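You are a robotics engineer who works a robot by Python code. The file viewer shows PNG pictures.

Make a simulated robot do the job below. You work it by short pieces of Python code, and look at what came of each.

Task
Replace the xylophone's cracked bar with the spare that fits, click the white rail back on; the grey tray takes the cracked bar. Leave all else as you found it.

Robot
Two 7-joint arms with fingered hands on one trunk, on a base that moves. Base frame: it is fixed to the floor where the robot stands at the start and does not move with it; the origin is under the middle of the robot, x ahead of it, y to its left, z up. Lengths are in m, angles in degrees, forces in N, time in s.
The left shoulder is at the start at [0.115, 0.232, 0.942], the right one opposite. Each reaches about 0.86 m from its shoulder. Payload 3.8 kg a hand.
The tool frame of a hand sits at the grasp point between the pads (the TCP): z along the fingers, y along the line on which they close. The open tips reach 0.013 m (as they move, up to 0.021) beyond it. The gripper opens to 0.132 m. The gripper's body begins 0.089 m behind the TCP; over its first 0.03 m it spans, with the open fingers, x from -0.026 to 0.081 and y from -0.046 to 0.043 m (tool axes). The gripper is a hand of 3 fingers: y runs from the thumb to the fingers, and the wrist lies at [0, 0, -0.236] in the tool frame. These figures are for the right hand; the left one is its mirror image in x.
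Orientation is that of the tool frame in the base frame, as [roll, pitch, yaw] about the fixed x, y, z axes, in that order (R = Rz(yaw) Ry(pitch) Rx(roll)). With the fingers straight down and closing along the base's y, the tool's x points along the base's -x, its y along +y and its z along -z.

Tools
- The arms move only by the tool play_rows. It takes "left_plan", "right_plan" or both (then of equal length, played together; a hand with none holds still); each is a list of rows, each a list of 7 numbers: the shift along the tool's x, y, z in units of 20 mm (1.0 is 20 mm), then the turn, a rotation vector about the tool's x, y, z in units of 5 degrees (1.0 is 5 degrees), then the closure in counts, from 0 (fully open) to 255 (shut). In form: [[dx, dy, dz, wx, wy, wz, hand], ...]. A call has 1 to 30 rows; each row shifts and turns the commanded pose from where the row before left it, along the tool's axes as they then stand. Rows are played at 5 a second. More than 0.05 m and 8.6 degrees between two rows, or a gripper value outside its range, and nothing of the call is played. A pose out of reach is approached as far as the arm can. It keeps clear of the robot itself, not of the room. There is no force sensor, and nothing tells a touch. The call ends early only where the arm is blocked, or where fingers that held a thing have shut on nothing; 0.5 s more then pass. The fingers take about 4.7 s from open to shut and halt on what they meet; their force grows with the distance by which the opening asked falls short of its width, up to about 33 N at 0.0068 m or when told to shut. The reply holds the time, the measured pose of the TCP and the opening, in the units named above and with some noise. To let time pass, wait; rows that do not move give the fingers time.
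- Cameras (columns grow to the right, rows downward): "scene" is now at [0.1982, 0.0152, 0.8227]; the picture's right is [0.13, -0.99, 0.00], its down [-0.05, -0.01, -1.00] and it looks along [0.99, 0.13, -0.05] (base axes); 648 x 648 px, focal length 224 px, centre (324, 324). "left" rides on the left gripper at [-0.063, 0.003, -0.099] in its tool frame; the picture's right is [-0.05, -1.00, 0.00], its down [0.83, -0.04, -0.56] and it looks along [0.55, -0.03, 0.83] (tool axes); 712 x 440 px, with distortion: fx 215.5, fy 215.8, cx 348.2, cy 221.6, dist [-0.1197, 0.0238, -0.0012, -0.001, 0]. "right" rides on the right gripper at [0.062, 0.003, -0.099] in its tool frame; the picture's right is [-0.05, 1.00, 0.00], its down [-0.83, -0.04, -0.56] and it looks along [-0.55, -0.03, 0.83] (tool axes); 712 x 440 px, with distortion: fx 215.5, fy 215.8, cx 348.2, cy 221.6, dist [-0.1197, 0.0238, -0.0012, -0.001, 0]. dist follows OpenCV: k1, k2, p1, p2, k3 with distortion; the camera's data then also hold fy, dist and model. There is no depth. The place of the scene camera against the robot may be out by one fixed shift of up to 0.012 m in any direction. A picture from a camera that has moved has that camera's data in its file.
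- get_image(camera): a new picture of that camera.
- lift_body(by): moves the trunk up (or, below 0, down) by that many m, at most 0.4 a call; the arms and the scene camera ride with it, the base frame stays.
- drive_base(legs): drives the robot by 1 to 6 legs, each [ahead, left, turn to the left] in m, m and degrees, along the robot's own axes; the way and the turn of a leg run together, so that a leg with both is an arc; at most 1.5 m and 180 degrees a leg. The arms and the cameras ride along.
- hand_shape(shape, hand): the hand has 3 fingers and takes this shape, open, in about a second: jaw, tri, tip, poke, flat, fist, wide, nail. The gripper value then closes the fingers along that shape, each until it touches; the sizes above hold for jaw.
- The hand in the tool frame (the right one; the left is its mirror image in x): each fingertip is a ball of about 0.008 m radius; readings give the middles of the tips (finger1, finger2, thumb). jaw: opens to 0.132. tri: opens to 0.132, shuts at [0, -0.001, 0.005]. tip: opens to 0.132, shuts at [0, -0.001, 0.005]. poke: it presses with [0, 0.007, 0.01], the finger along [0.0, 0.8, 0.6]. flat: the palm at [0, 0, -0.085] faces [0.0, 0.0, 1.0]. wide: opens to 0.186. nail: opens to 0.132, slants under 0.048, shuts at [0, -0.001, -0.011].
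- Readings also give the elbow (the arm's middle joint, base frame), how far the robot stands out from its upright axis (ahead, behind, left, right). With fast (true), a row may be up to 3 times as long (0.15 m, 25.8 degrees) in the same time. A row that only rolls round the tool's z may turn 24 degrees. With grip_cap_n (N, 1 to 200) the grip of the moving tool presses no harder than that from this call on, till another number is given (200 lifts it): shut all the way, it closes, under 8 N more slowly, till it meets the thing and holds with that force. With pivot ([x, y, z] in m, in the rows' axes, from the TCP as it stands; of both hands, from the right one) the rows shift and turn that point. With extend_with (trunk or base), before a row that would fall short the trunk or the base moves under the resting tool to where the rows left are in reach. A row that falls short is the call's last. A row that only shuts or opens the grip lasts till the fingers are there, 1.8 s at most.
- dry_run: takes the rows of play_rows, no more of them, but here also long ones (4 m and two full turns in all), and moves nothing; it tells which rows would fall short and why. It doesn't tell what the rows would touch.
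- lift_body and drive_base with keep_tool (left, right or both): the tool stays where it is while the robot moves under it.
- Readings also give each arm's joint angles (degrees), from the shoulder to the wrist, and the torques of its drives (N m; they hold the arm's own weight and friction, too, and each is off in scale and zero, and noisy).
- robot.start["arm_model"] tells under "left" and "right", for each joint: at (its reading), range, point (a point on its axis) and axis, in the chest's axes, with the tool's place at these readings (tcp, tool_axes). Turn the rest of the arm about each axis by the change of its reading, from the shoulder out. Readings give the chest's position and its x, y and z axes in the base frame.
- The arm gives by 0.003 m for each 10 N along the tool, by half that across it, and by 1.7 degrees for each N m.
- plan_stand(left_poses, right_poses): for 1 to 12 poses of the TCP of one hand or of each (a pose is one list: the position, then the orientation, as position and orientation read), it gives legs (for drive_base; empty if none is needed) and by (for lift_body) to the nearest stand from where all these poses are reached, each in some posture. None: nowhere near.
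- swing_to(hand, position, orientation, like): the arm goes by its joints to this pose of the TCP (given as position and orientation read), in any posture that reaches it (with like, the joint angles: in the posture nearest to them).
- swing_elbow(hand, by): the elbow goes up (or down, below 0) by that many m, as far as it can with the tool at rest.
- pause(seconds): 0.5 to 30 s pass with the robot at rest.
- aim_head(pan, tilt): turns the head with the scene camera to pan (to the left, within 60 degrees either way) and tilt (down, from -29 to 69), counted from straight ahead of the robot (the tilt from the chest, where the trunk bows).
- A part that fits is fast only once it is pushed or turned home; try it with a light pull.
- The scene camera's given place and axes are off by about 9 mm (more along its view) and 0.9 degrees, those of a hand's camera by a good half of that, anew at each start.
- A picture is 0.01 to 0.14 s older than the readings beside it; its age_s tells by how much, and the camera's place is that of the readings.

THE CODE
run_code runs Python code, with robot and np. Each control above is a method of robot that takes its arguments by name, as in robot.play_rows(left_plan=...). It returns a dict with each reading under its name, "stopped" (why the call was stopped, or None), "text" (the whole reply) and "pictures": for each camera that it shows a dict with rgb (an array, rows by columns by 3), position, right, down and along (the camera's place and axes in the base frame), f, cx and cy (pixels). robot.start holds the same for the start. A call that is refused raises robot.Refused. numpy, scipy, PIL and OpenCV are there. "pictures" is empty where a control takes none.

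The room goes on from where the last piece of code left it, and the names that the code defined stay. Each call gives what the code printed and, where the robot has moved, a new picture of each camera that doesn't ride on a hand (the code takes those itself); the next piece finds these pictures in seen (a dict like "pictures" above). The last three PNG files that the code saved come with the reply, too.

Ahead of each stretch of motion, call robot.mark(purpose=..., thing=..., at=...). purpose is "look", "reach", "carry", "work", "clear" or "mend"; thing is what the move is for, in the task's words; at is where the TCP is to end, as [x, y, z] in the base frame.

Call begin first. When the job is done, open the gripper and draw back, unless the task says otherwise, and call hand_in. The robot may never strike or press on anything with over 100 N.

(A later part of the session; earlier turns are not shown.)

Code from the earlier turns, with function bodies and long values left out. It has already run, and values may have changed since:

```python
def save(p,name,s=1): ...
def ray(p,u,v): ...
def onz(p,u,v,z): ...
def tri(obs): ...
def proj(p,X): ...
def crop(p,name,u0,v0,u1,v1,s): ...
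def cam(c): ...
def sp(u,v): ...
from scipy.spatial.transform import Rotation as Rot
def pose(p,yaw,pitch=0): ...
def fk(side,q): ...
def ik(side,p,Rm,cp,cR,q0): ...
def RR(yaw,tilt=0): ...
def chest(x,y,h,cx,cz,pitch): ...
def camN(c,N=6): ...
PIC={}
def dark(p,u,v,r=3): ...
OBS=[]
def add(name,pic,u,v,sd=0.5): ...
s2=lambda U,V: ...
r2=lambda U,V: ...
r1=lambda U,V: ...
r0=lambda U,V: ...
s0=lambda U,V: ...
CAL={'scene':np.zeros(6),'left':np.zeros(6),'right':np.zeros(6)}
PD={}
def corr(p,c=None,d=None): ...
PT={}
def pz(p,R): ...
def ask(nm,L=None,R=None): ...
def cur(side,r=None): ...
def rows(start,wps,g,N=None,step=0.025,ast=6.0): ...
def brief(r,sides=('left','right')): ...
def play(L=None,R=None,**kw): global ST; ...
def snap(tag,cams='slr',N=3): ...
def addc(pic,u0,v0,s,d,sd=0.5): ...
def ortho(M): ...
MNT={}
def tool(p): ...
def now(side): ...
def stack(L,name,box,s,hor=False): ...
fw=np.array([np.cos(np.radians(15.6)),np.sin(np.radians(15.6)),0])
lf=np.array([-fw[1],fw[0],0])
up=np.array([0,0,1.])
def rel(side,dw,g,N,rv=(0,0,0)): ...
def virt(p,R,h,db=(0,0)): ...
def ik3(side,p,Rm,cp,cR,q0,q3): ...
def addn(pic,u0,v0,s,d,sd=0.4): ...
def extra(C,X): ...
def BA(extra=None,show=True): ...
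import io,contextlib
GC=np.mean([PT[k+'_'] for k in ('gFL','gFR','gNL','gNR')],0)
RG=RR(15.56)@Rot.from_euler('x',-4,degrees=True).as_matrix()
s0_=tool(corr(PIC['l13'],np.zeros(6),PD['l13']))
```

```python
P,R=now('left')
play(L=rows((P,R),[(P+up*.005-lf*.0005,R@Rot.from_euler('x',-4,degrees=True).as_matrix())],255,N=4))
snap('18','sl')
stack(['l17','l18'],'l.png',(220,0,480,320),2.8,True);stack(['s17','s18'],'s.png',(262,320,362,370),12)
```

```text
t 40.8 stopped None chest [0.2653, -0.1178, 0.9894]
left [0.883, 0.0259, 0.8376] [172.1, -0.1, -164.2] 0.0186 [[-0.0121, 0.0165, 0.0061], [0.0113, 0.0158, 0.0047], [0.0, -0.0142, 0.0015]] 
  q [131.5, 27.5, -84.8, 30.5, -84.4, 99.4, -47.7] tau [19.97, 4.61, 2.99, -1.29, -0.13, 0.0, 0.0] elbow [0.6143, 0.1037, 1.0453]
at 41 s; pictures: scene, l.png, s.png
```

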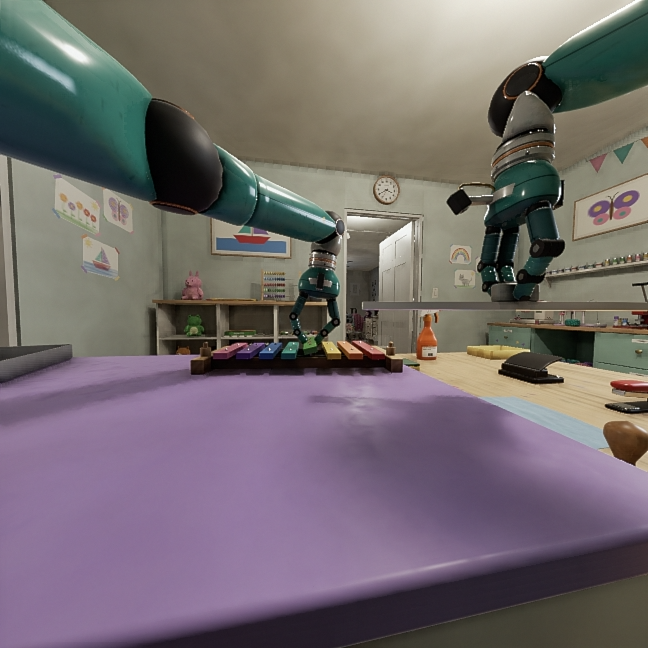

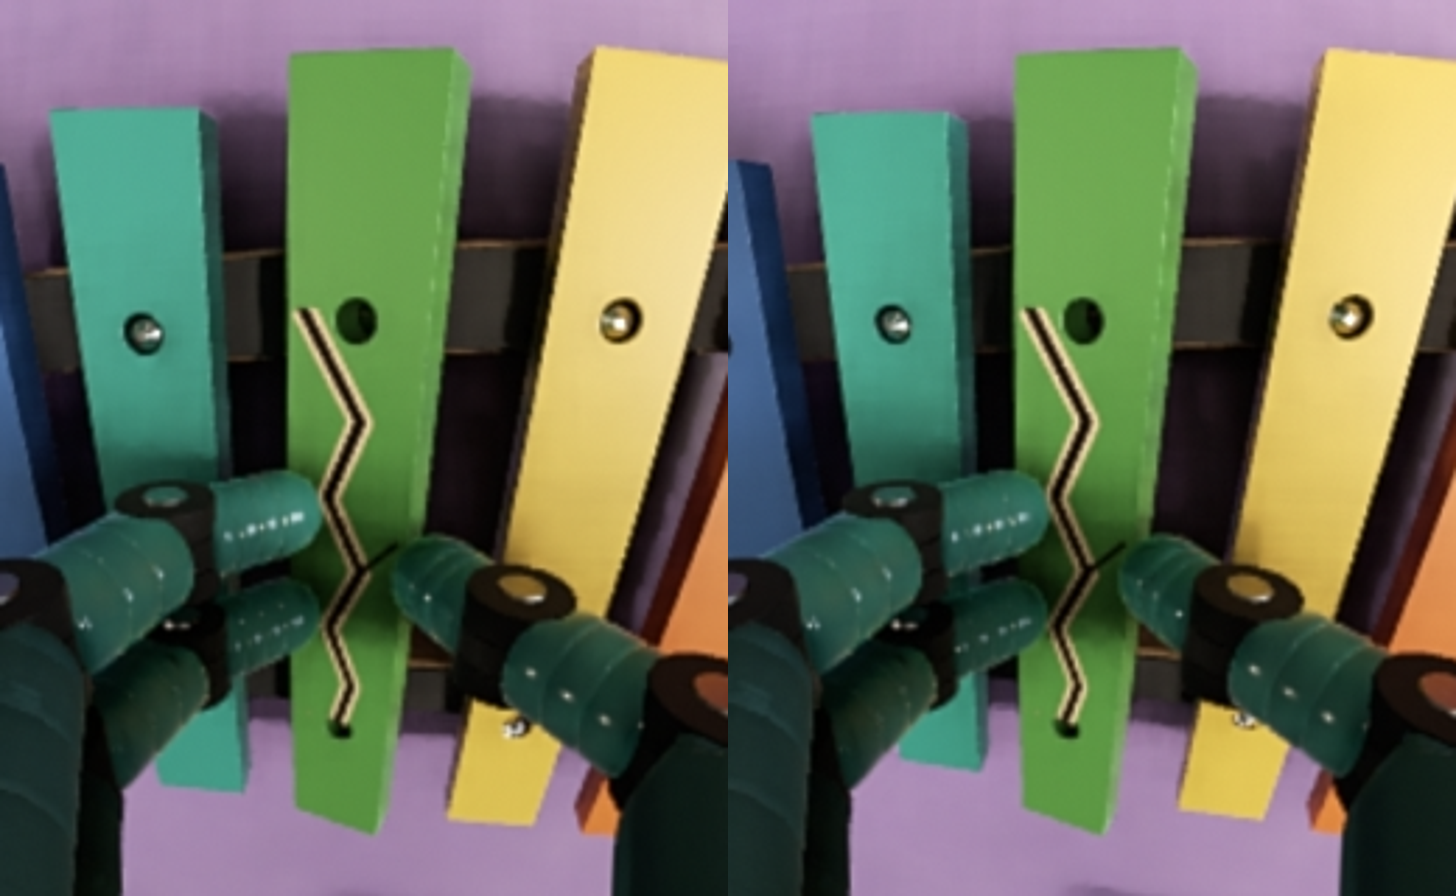

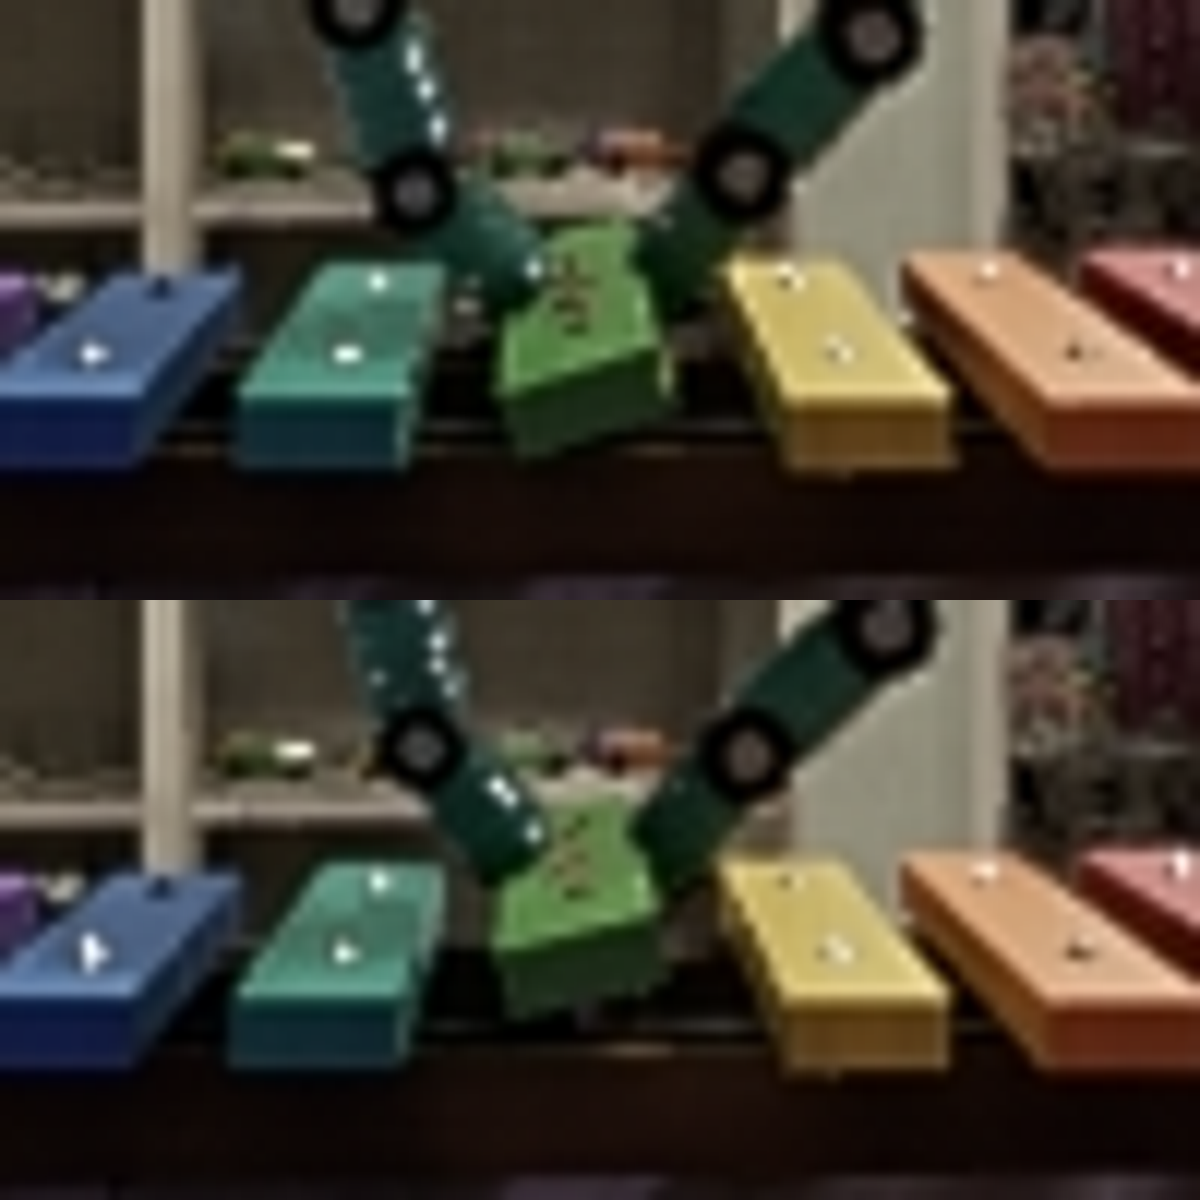

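```python
P,R=now('left')
play(L=rows((P,R),[(P+up*.012,R),(P+up*.034-fw*.01+lf*.008,RG)],255,N=7))
snap('19','sl')
stack(['l18','l19'],'l.png',(220,0,480,320),2.8,True);stack(['s19'],'s.png',(262,310,362,380),14)
```

```text
t 41.6 stopped stopped in row 4 (left hand): the held thing left the tool; the commanded pose is now the measured one chest [0.2652, -0.1177, 0.9894]
left [0.883, 0.0259, 0.8508] [172.2, -0.1, -164.4] 0.0065 [[-0.0122, 0.0098, 0.0034], [0.0121, 0.0095, 0.0056], [-0.0005, -0.0103, 0.0025]] 
  q [132.8, 27.3, -84.6, 29.4, -84.2, 100.7, -48.4] tau [20.0, 5.22, 2.68, -0.76, -0.13, 0.18, 0.03] elbow [0.6105, 0.1004, 1.0544]
at 42 s; pictures: scene, l.png, s.png
```

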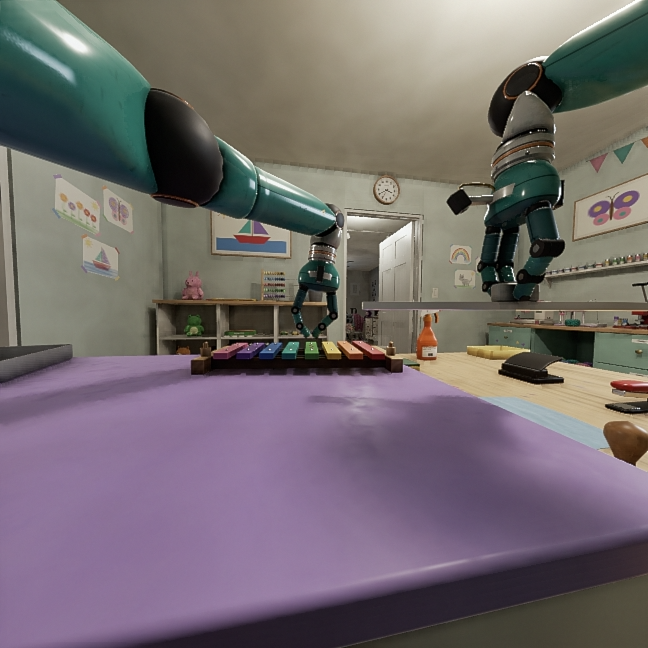

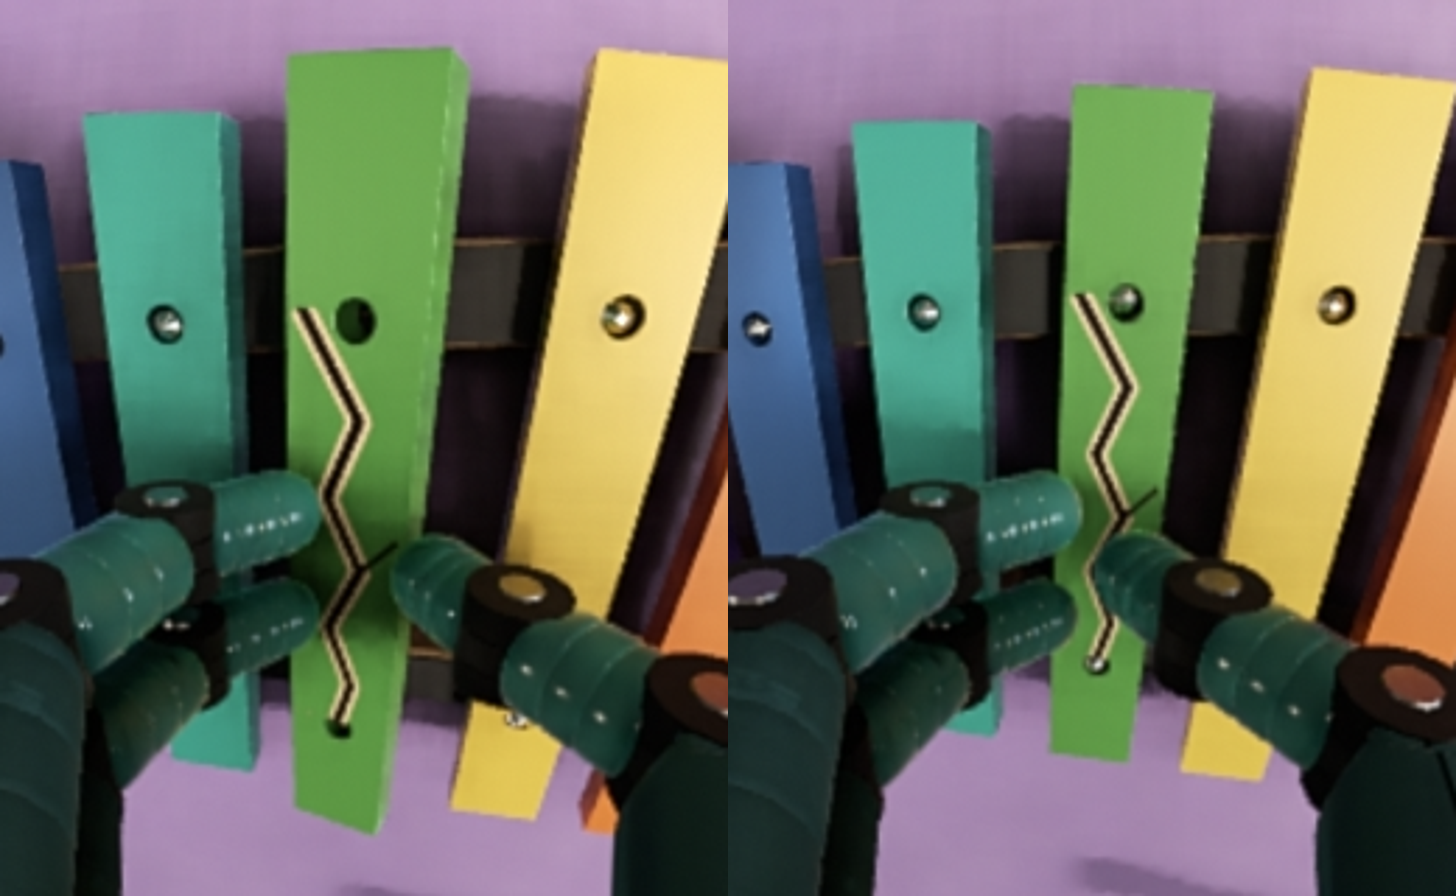

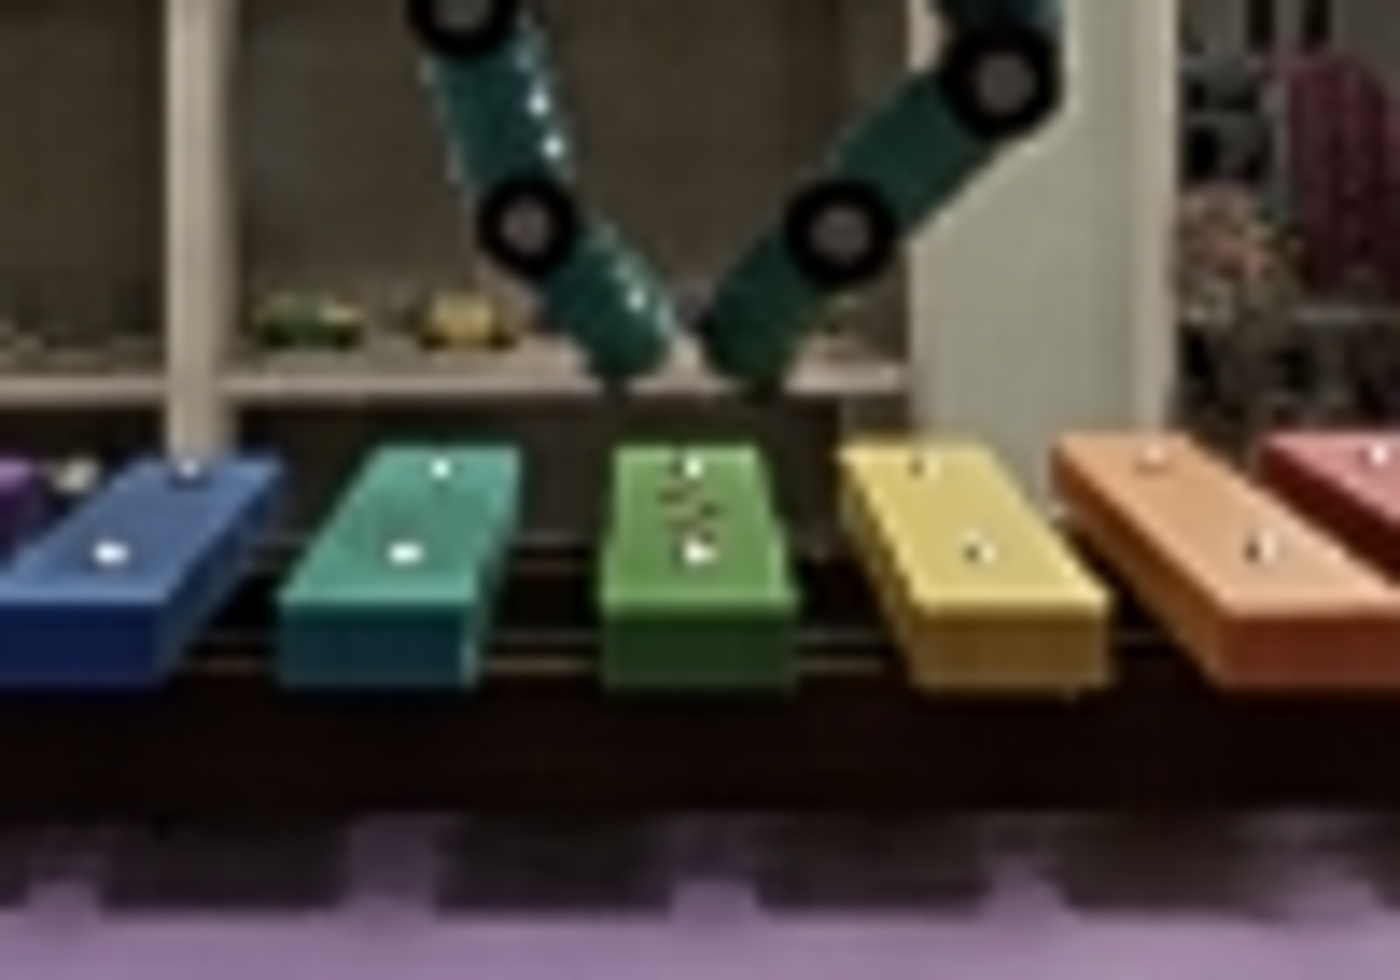

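```python
robot.mark(purpose='mend',thing='cracked bar',at=[.884,.026,.81])
RE=RR(105.56)
LP=rows(now('left'),[(np.r_[GC[:2],.862],RE)],0,N=13)
d=robot.dry_run(left_plan=LP);print(d['text'])
if 'every row' in d['text']:
    play(L=LP,grip_cap_n=200)
    ST=robot.hand_shape(shape='wide',hand='left');brief(ST,['left'])
    snap('20','sl');save(PIC['l20'],'l.png',2);crop(PIC['s20'],'s.png',232,255,392,385,8)
```

```text
every row is in reach
left fingertips at the last pose, as now bent (base frame): [[0.87, 0.034, 0.858], [0.877, 0.011, 0.858], [0.892, 0.028, 0.859]]
t 44.7 stopped None chest [0.2652, -0.1177, 0.9894]
left [0.8832, 0.0239, 0.863] [-179.9, 0.2, -74.3] 0.1316 [[-0.0119, 0.0741, 0.0037], [0.0121, 0.0735, 0.0056], [-0.0003, -0.0755, 0.0042]] 
  q [132.3, 34.8, -82.2, 39.3, -80.0, 96.6, 45.1] tau [19.26, 5.25, 3.47, -0.82, -0.15, -0.08, 0.02] elbow [0.6136, 0.1443, 1.061]
t 45.6 stopped None chest [0.2653, -0.1177, 0.9894]
left [0.8834, 0.0243, 0.8628] [-179.8, 0.0, -74.4] 0.1849 [[-0.0122, 0.1015, -0.0137], [0.0119, 0.1008, -0.0116], [0.0006, -0.1011, -0.0154]] 
  q [132.3, 34.8, -82.2, 39.3, -80.0, 96.5, 44.9] tau [19.83, 4.5, 3.62, -0.97, -0.06, 0.04, 0.01] elbow [0.6136, 0.1443, 1.061]
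at 46 s; pictures: scene, l.png, s.png
```

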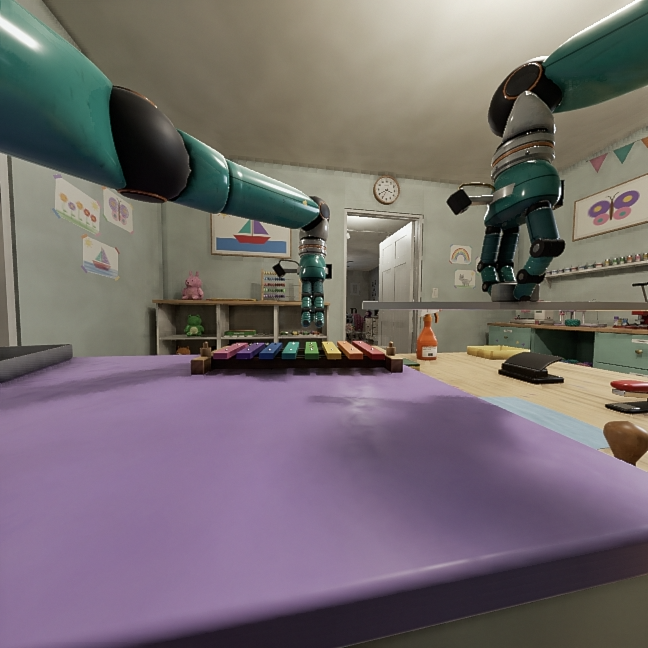

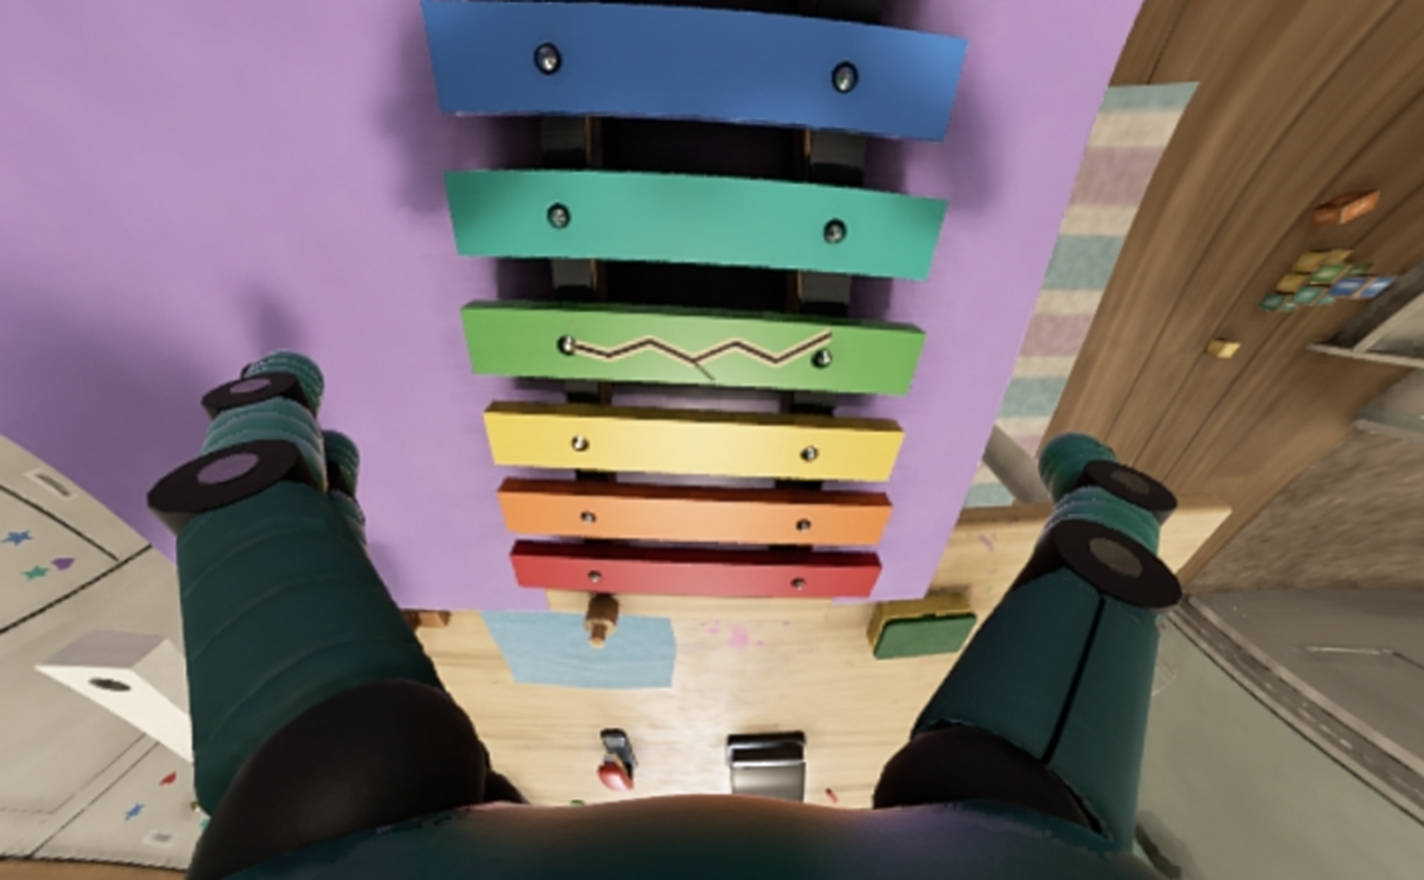

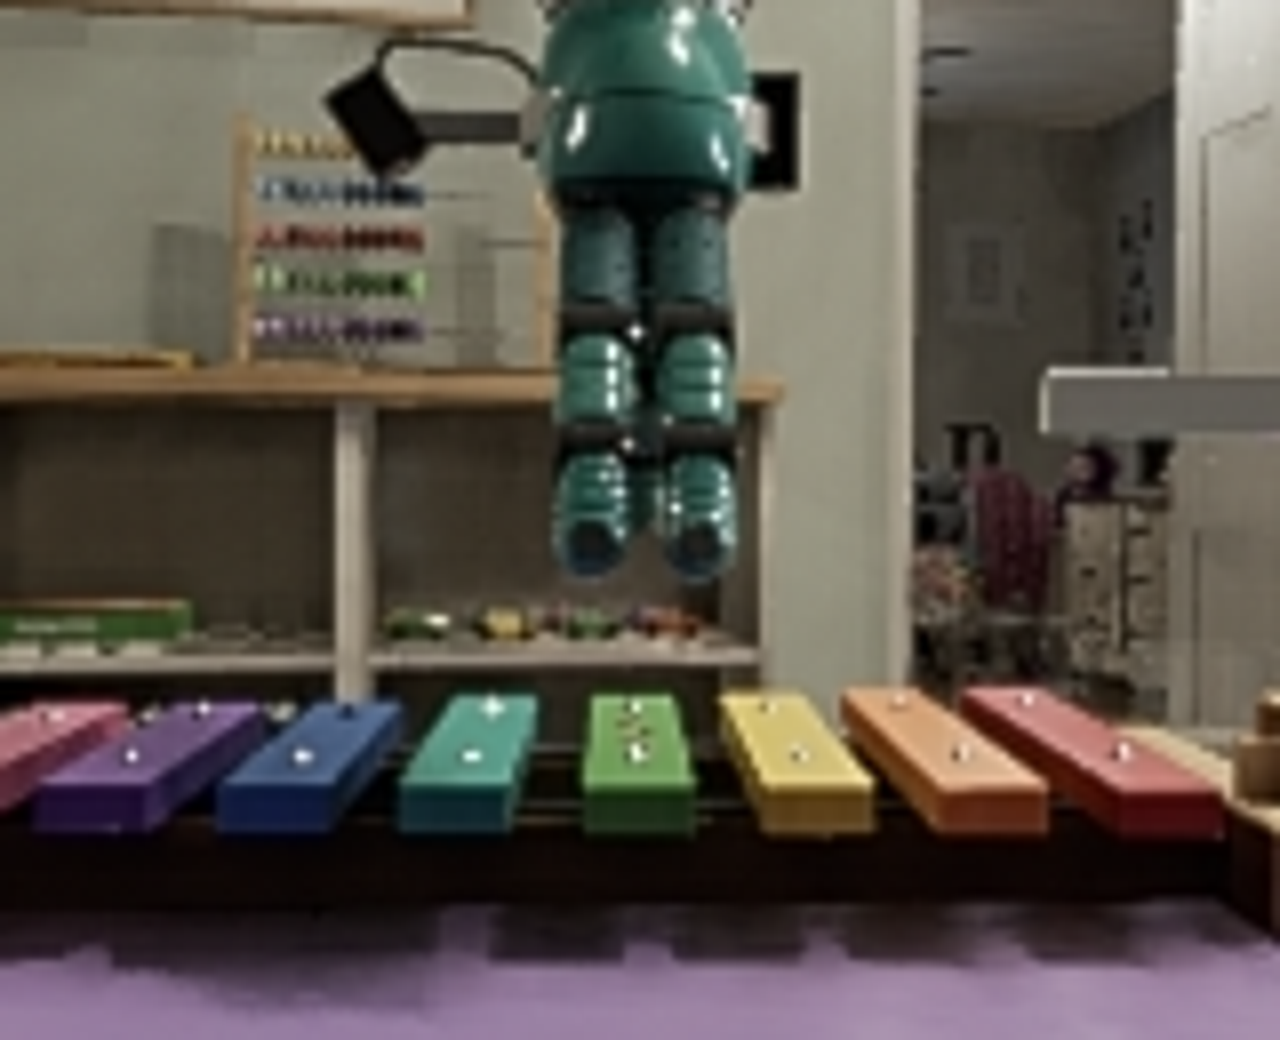

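```python
addn('l20',0,0,2,{'pinB':(845,77),'pinT':(834,231),'pinG':(822,357),'pinY':(809,453),'pinO':(803,524),'pinR':(798,582),'nG':(567,345),'nO':(588,516),'nR':(594,576),'dTR':(597,643)},0.6)
with contextlib.redirect_stdout(io.StringIO()): BA(extra)
print(CAL,PD['l20'],PT['pinG_'],PT['nG_'])
def toolcam(side):
    m,M=MNT[side];p=dict(PIC[side[0]+'4']);p['position']=m;p['right'],p['down'],p['along']=M.T;return corr(p)
TL=toolcam('left')
def onx(p,u,v,x): o,d=ray(p,u,v);return o+d*(x-o[0])/d[0]
print('finger PIP/DIP',onx(TL,230/2,467/2,-.024),onx(TL,250/2,386/2,-.023),'thumb',onx(TL,1113/2,553/2,-.012),onx(TL,1130/2,483/2,-.011))
print('jaw open',onx(TL,327/2,440/2,-.024),onx(TL,380/2,362/2,-.023),onx(TL,1025/2,515/2,-.012),onx(TL,993/2,432/2,-.011))
p=corr(PIC['l20'],d=PD['l20']);zt=(PT['pinG_'][2]+PT['gFL_'][2])/2
Q=np.array([onz(p,u/2,v/2,zt) for u,v in [(461,308),(473,372),(925,332),(910,394)]]);GC=Q.mean(0);dd=Q[2]+Q[3]-Q[0]-Q[1]
print(GC,np.degrees(np.arctan2(dd[1],dd[0])),np.linalg.norm(dd)/2)
s0_=tool(corr(PIC['l20'],np.zeros(6),PD['l20']));print(s0_)
```

```text
{'scene': array([ 0.0079, -0.0126,  0.0048,  0.0051,  0.002 , -0.0078]), 'left': array([-0.0013,  0.0058,  0.0019,  0.0059,  0.001 , -0.0026]), 'right': array([ 0.0002,  0.0033, -0.0011,  0.0011, -0.0087, -0.0059])} [ 0.0003  0.0002  0.0005 -0.0003  0.0002  0.0001] [0.9276 0.0379 0.8193] [0.8405 0.014  0.8203]
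finger PIP/DIP [-0.024   0.0624 -0.0618] [-0.023   0.0828 -0.0377] thumb [-0.012  -0.0656 -0.0593] [-0.011  -0.0894 -0.039 ]
jaw open [-0.024   0.0536 -0.0546] [-0.023   0.0644 -0.0259] [-0.012  -0.0549 -0.0504] [-0.011  -0.0672 -0.0209]
[0.8835 0.0254 0.8192] 15.574412994401905 0.16409068686741038
(array([0.8847, 0.0245, 0.8626]), array([[ 0.2684, -0.9633,  0.0021],
       [-0.9633, -0.2684,  0.005 ],
       [-0.0043, -0.0033, -1.    ]]))
at 46 s; pictures: none, as the robot has not moved
```

```python
play(L=rows(s0_,[(np.r_[GC[:2]+[0,.0004],.8085],RE)],8,N=7))
snap('21','sl')
play(L=[[0,0,0,0,0,0,60]]+[[0,0,0,0,0,0,60]]*2,grip_cap_n=8)
snap('22','sl')
stack(['l21','l22'],'l.png',(90,120,610,320),2.8);stack(['s21','s22'],'s.png',(272,315,352,375),9,True)
```

```text
t 47.3 stopped None chest [0.2654, -0.1177, 0.9893]
left [0.8802, 0.0267, 0.8095] [179.6, -0.2, -74.4] 0.1804 [[-0.0121, 0.0984, -0.0108], [0.012, 0.099, -0.0096], [0.0002, -0.099, -0.0132]] 
  q [127.3, 36.4, -82.5, 44.5, -80.8, 91.5, 47.1] tau [19.67, 4.96, 4.02, -1.11, -0.02, 0.01, -0.03] elbow [0.6152, 0.1607, 1.0355]
t 48.7 stopped None chest [0.2651, -0.1178, 0.9894]
left [0.8812, 0.0267, 0.8112] [179.6, -0.3, -74.4] 0.1615 [[-0.0124, 0.0891, -0.0036], [0.0129, 0.0894, -0.0043], [-0.0005, -0.0917, -0.0063]] 
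  q [127.3, 36.4, -82.5, 44.4, -80.8, 91.6, 47.1] tau [18.53, 4.76, 3.33, -0.53, -0.08, -0.01, 0.03] elbow [0.6152, 0.1607, 1.0355]
at 49 s; pictures: scene, l.png, s.png
```

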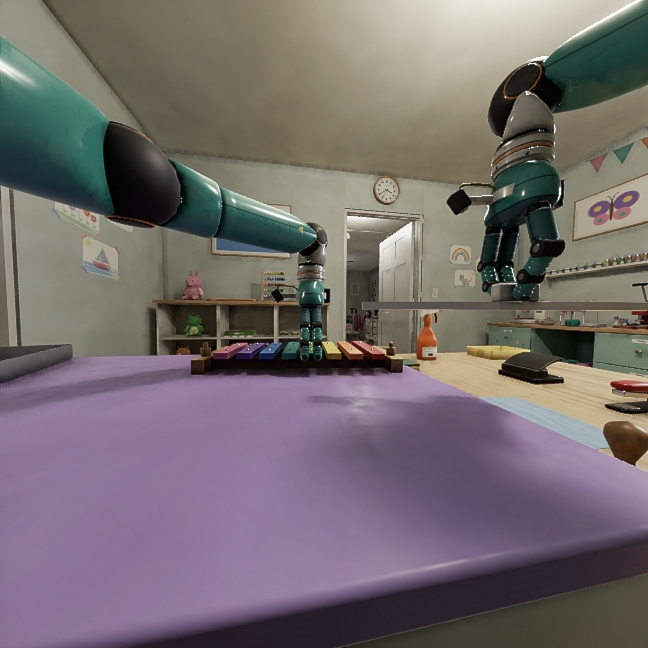

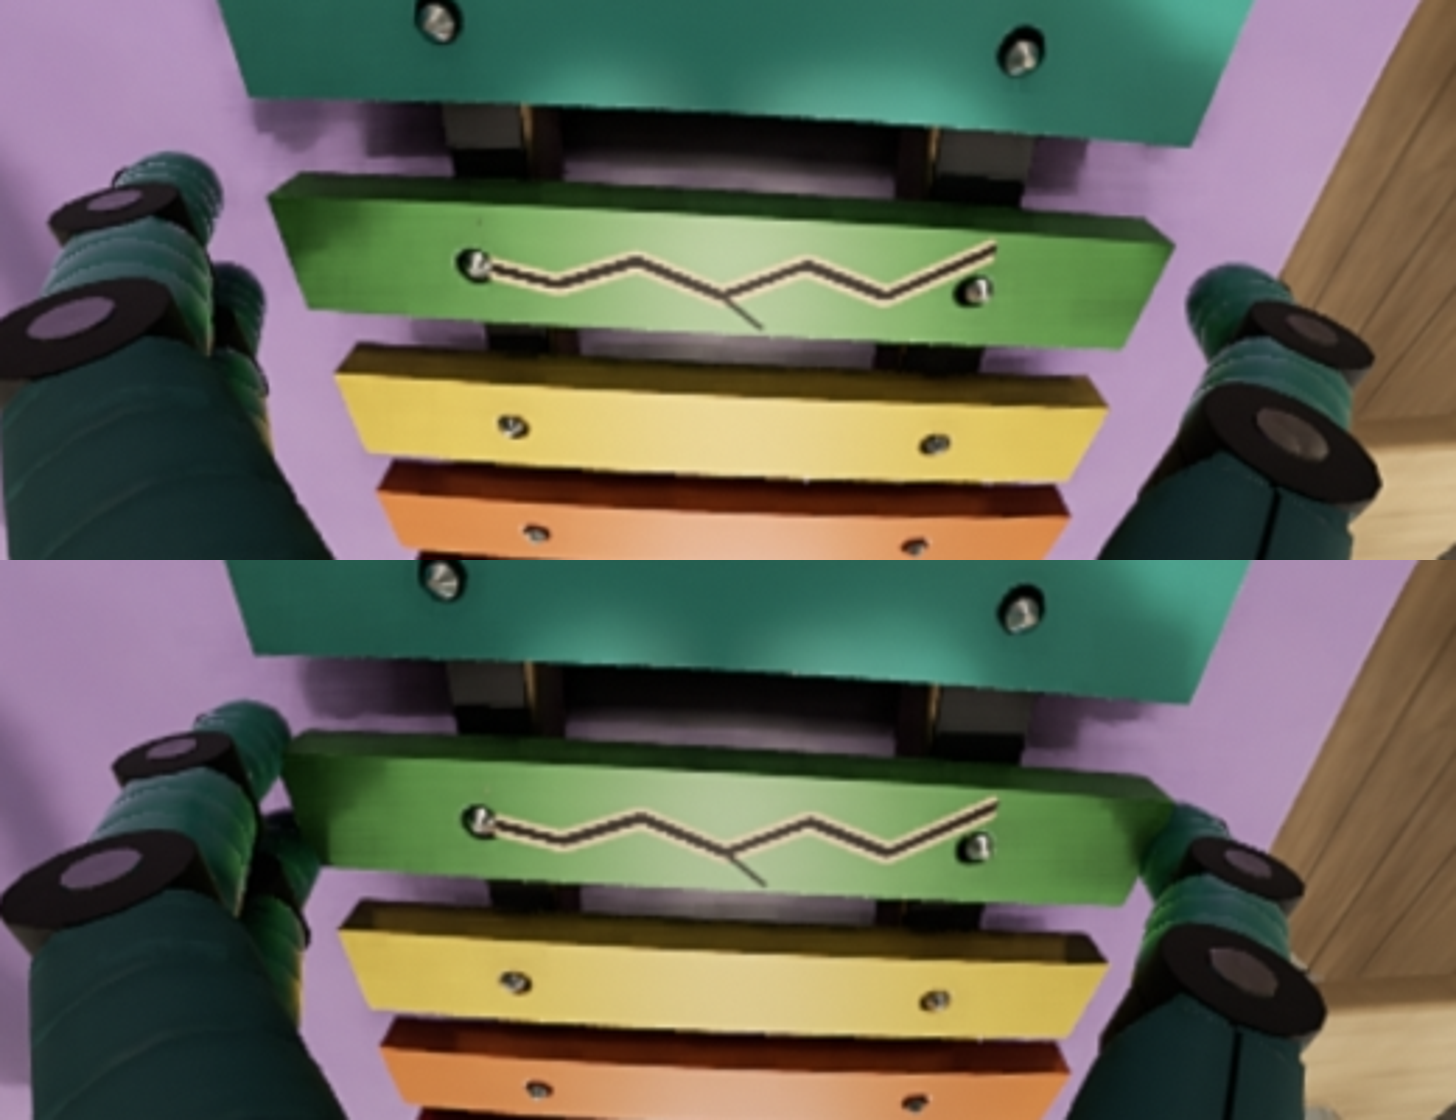

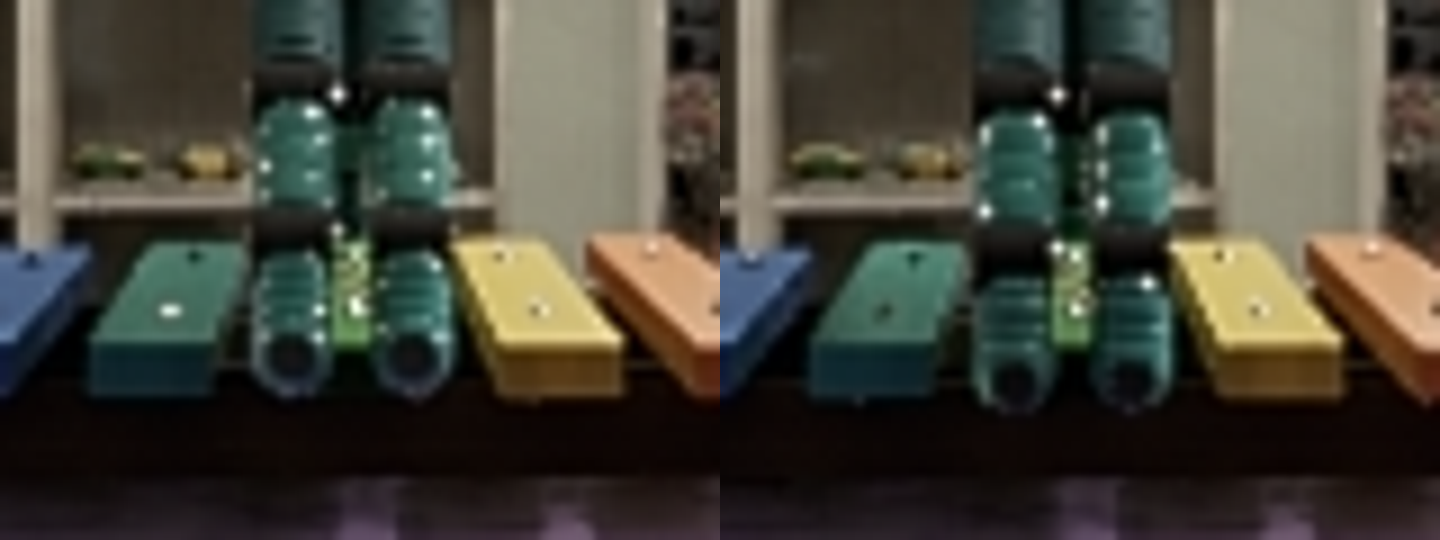

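```python
robot.mark(purpose='carry',thing='cracked bar',at=[.68,.60,.79])
play(L=rel('left',up*.009+fw*.0008,60,4))
snap('23','sl')
stack(['l22','l23'],'l.png',(90,120,610,320),2.8);stack(['s22','s23'],'s.png',(272,315,352,375),9,True)
crop(PIC['l2'],'t.png',120,0,260,80,10)
```

```text
t 50.0 stopped None chest [0.2653, -0.1177, 0.9893]
left [0.8823, 0.0264, 0.8181] [179.7, -0.2, -74.4] 0.161 [[-0.0124, 0.0891, -0.0036], [0.0129, 0.0894, -0.0043], [-0.0005, -0.0917, -0.0063]] 
  q [128.1, 36.2, -82.3, 43.4, -80.6, 92.5, 46.5] tau [20.24, 4.58, 4.32, -1.16, -0.05, 0.16, -0.06] elbow [0.613, 0.1575, 1.0401]
at 50 s; pictures: scene, l.png, s.png, t.png
```

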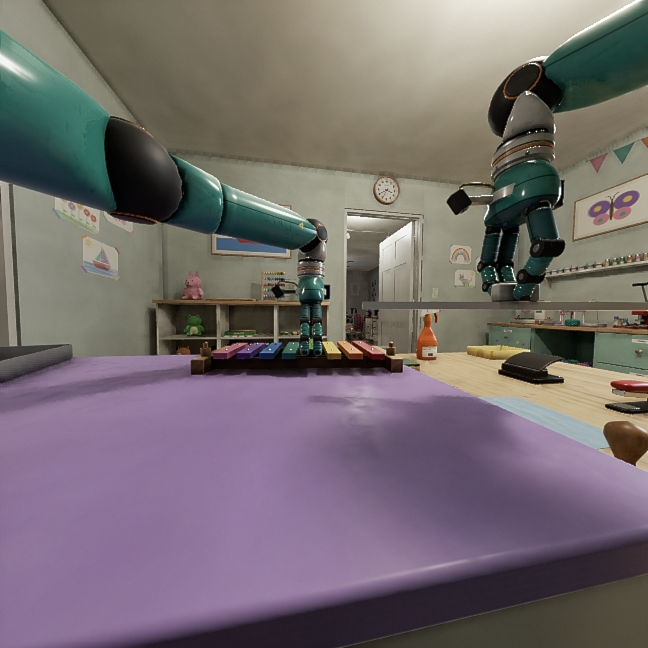

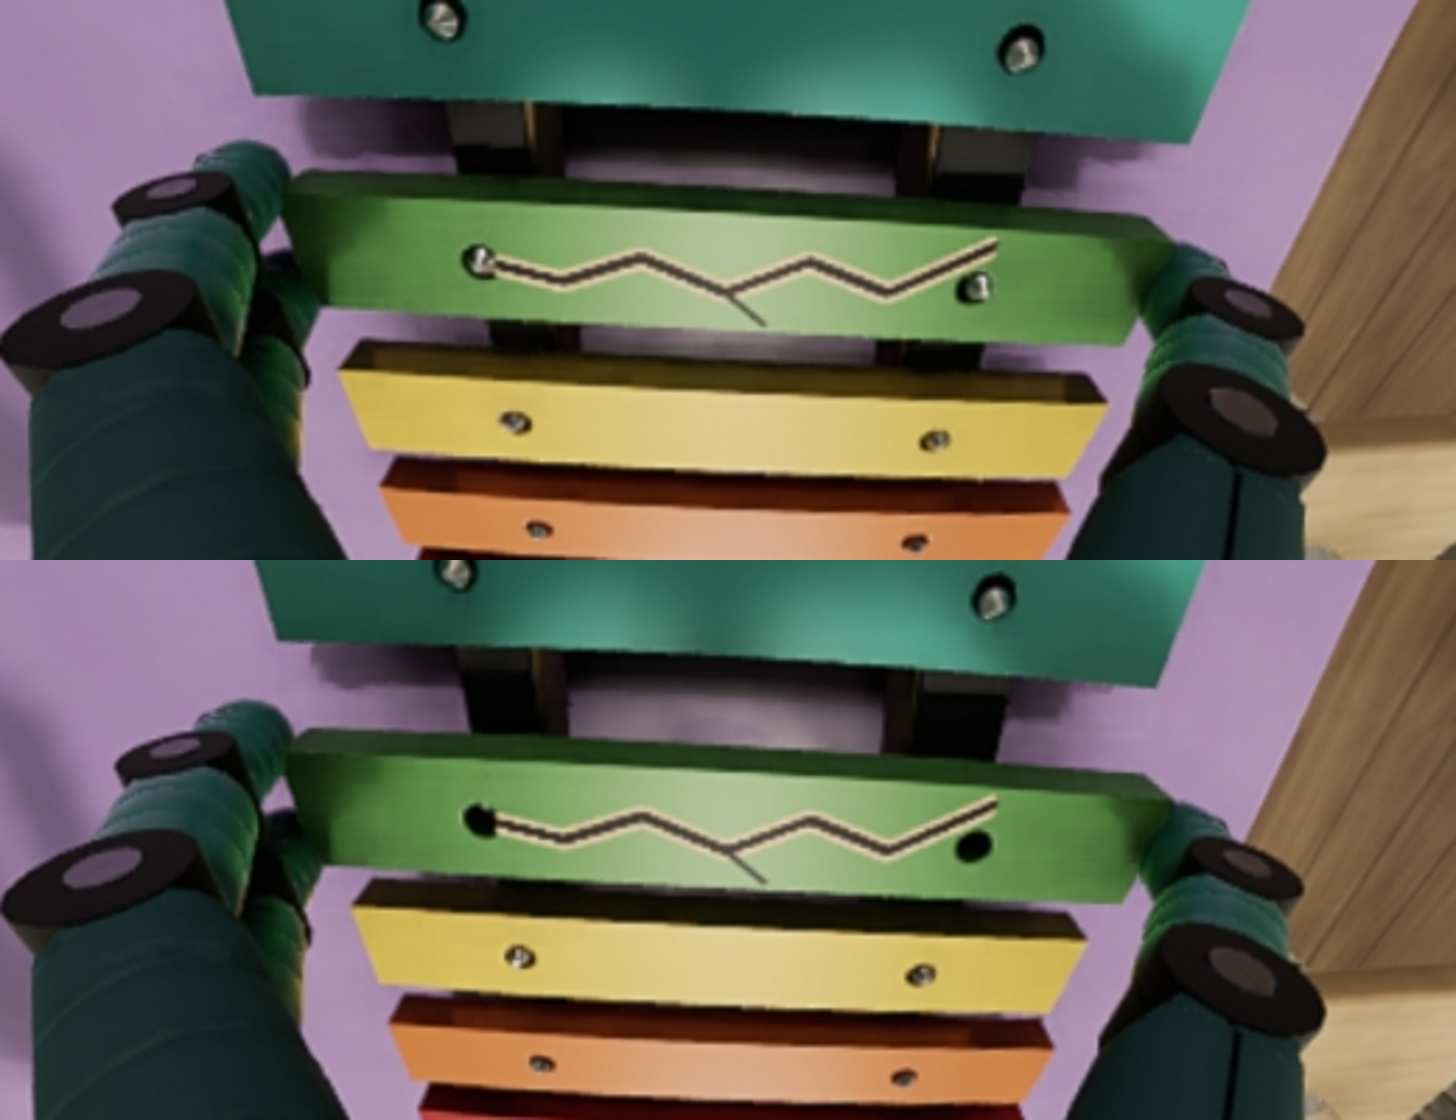

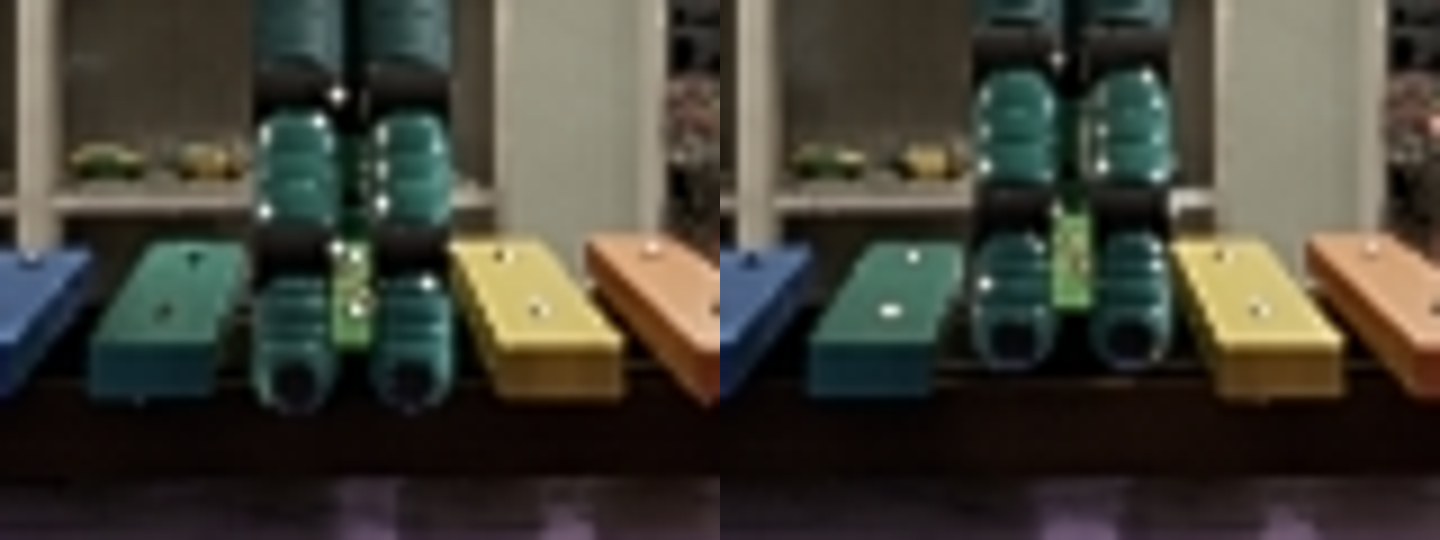

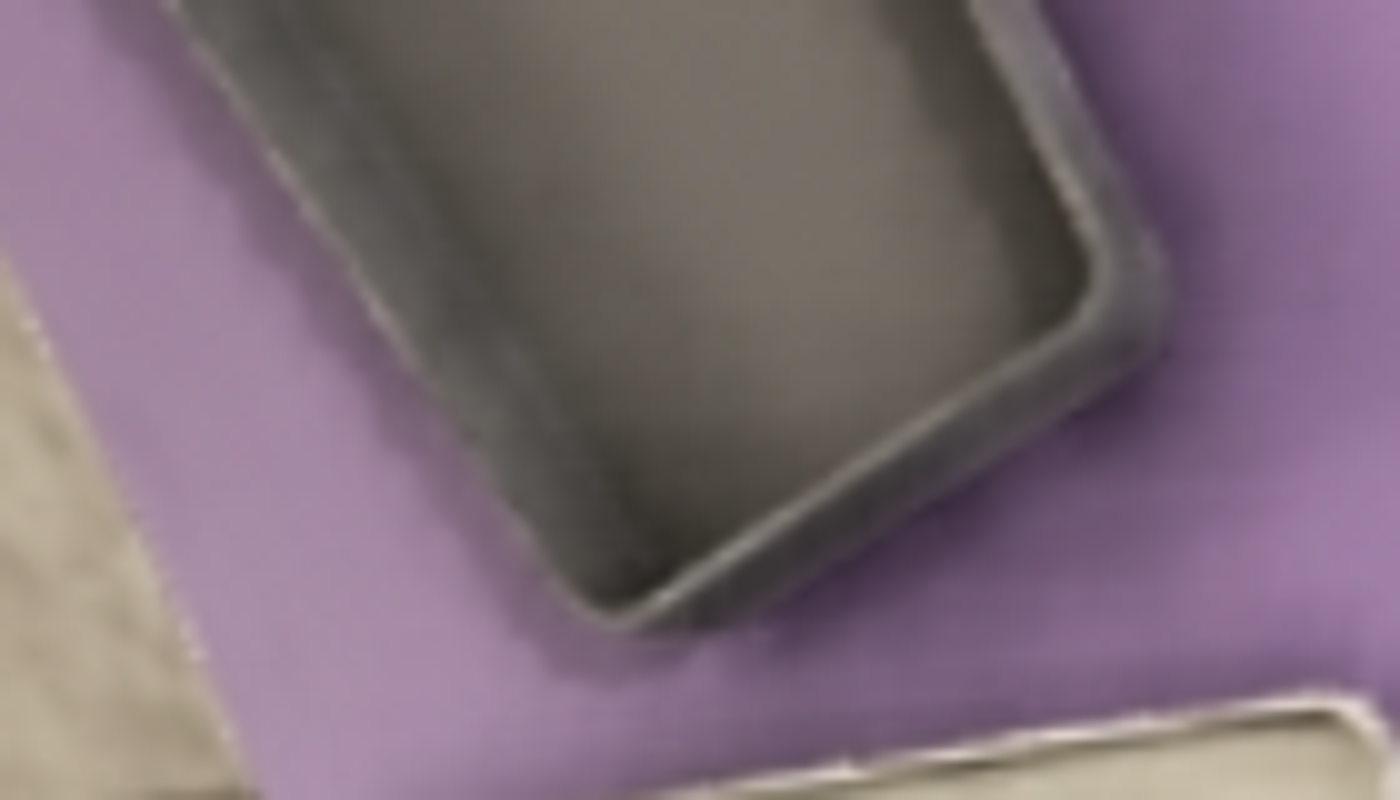

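```python
C=lambda k:corr(PIC[k],d=PD.get(k))
c1=tri([(C('l2'),120+61.2,62.3),(C('s1'),41,485),(C('r1'),1172/2,316/2),(C('r2'),1199/2,284/2)]);c2=tri([(C('l2'),120+109.5,30.5),(C('s1'),142,461),(C('l4'),372/2,308/2)])
c3=tri([(C('s1'),154,414),(C('s2'),158,423),(C('s4'),163,340),(C('r2'),1107/2,441/2)]);c4=tri([(C('s1'),90,425),(C('s2'),98,429),(C('r2'),1180/2,417/2),(C('r1'),1197/2,425/2)])
print(c1,c2,c3,c4)
TC=np.mean([c[0] for c in (c1,c2,c3,c4)],0);ta=c3[0]+c4[0]-c1[0]-c2[0];ty=np.degrees(np.arctan2(ta[1],ta[0]));print(TC,ty,np.linalg.norm(ta)/2);ta[2]=0;ta/=np.linalg.norm(ta);tl_=np.cross(up,ta)
TP=TC-ta*.008-tl_*.015;TP[2]=0;RT=RR(ty+90)
P,R=now('left')
LP=rows((P,R),[(P+up*.016,R)],60,N=3)+rows((P+up*.016,R),[(P+up*.036+lf*.02,R),([.80,.30,.86],RR(118)),(TP+up*.84,RT)],60,step=.032)
print(len(LP));d=robot.dry_run(left_plan=LP);print(d['text'])
if 'every row' in d['text']:
    play(L=LP);snap('24','sl');save(PIC['l24'],'l.png',2)
```

```text
(array([0.5356, 0.5339, 0.8144]), [0.0013, 0.0035, 0.0041, 0.0018]) (array([0.619 , 0.435 , 0.8131]), [0.0033, 0.0047, 0.0016]) (array([0.7999, 0.581 , 0.8178]), [0.0007, 0.0018, 0.0025, 0.0048]) (array([0.7255, 0.6965, 0.8141]), [0.0005, 0.0014, 0.0014, 0.0008])
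[0.67   0.5616 0.8148] 39.763780030660676 0.2412200555458304
23
every row is in reach
left fingertips at the last pose, as now bent (base frame): [[0.597, 0.497, 0.844], [0.612, 0.479, 0.844], [0.743, 0.603, 0.846]]
t 55.3 stopped None chest [0.2654, -0.1173, 0.9894]
left [0.6733, 0.5438, 0.8397] [-180.0, -0.1, -50.1] 0.1605 [[-0.0124, 0.0891, -0.0036], [0.0129, 0.0894, -0.0043], [0.0, -0.0905, -0.0054]] 
  q [113.6, 98.1, -83.1, 56.3, -76.2, 91.8, 20.2] tau [9.48, 5.43, 5.08, -1.48, -0.06, 0.13, 0.02] elbow [0.405, 0.4167, 1.0595]
at 55 s; pictures: scene, l.png
```

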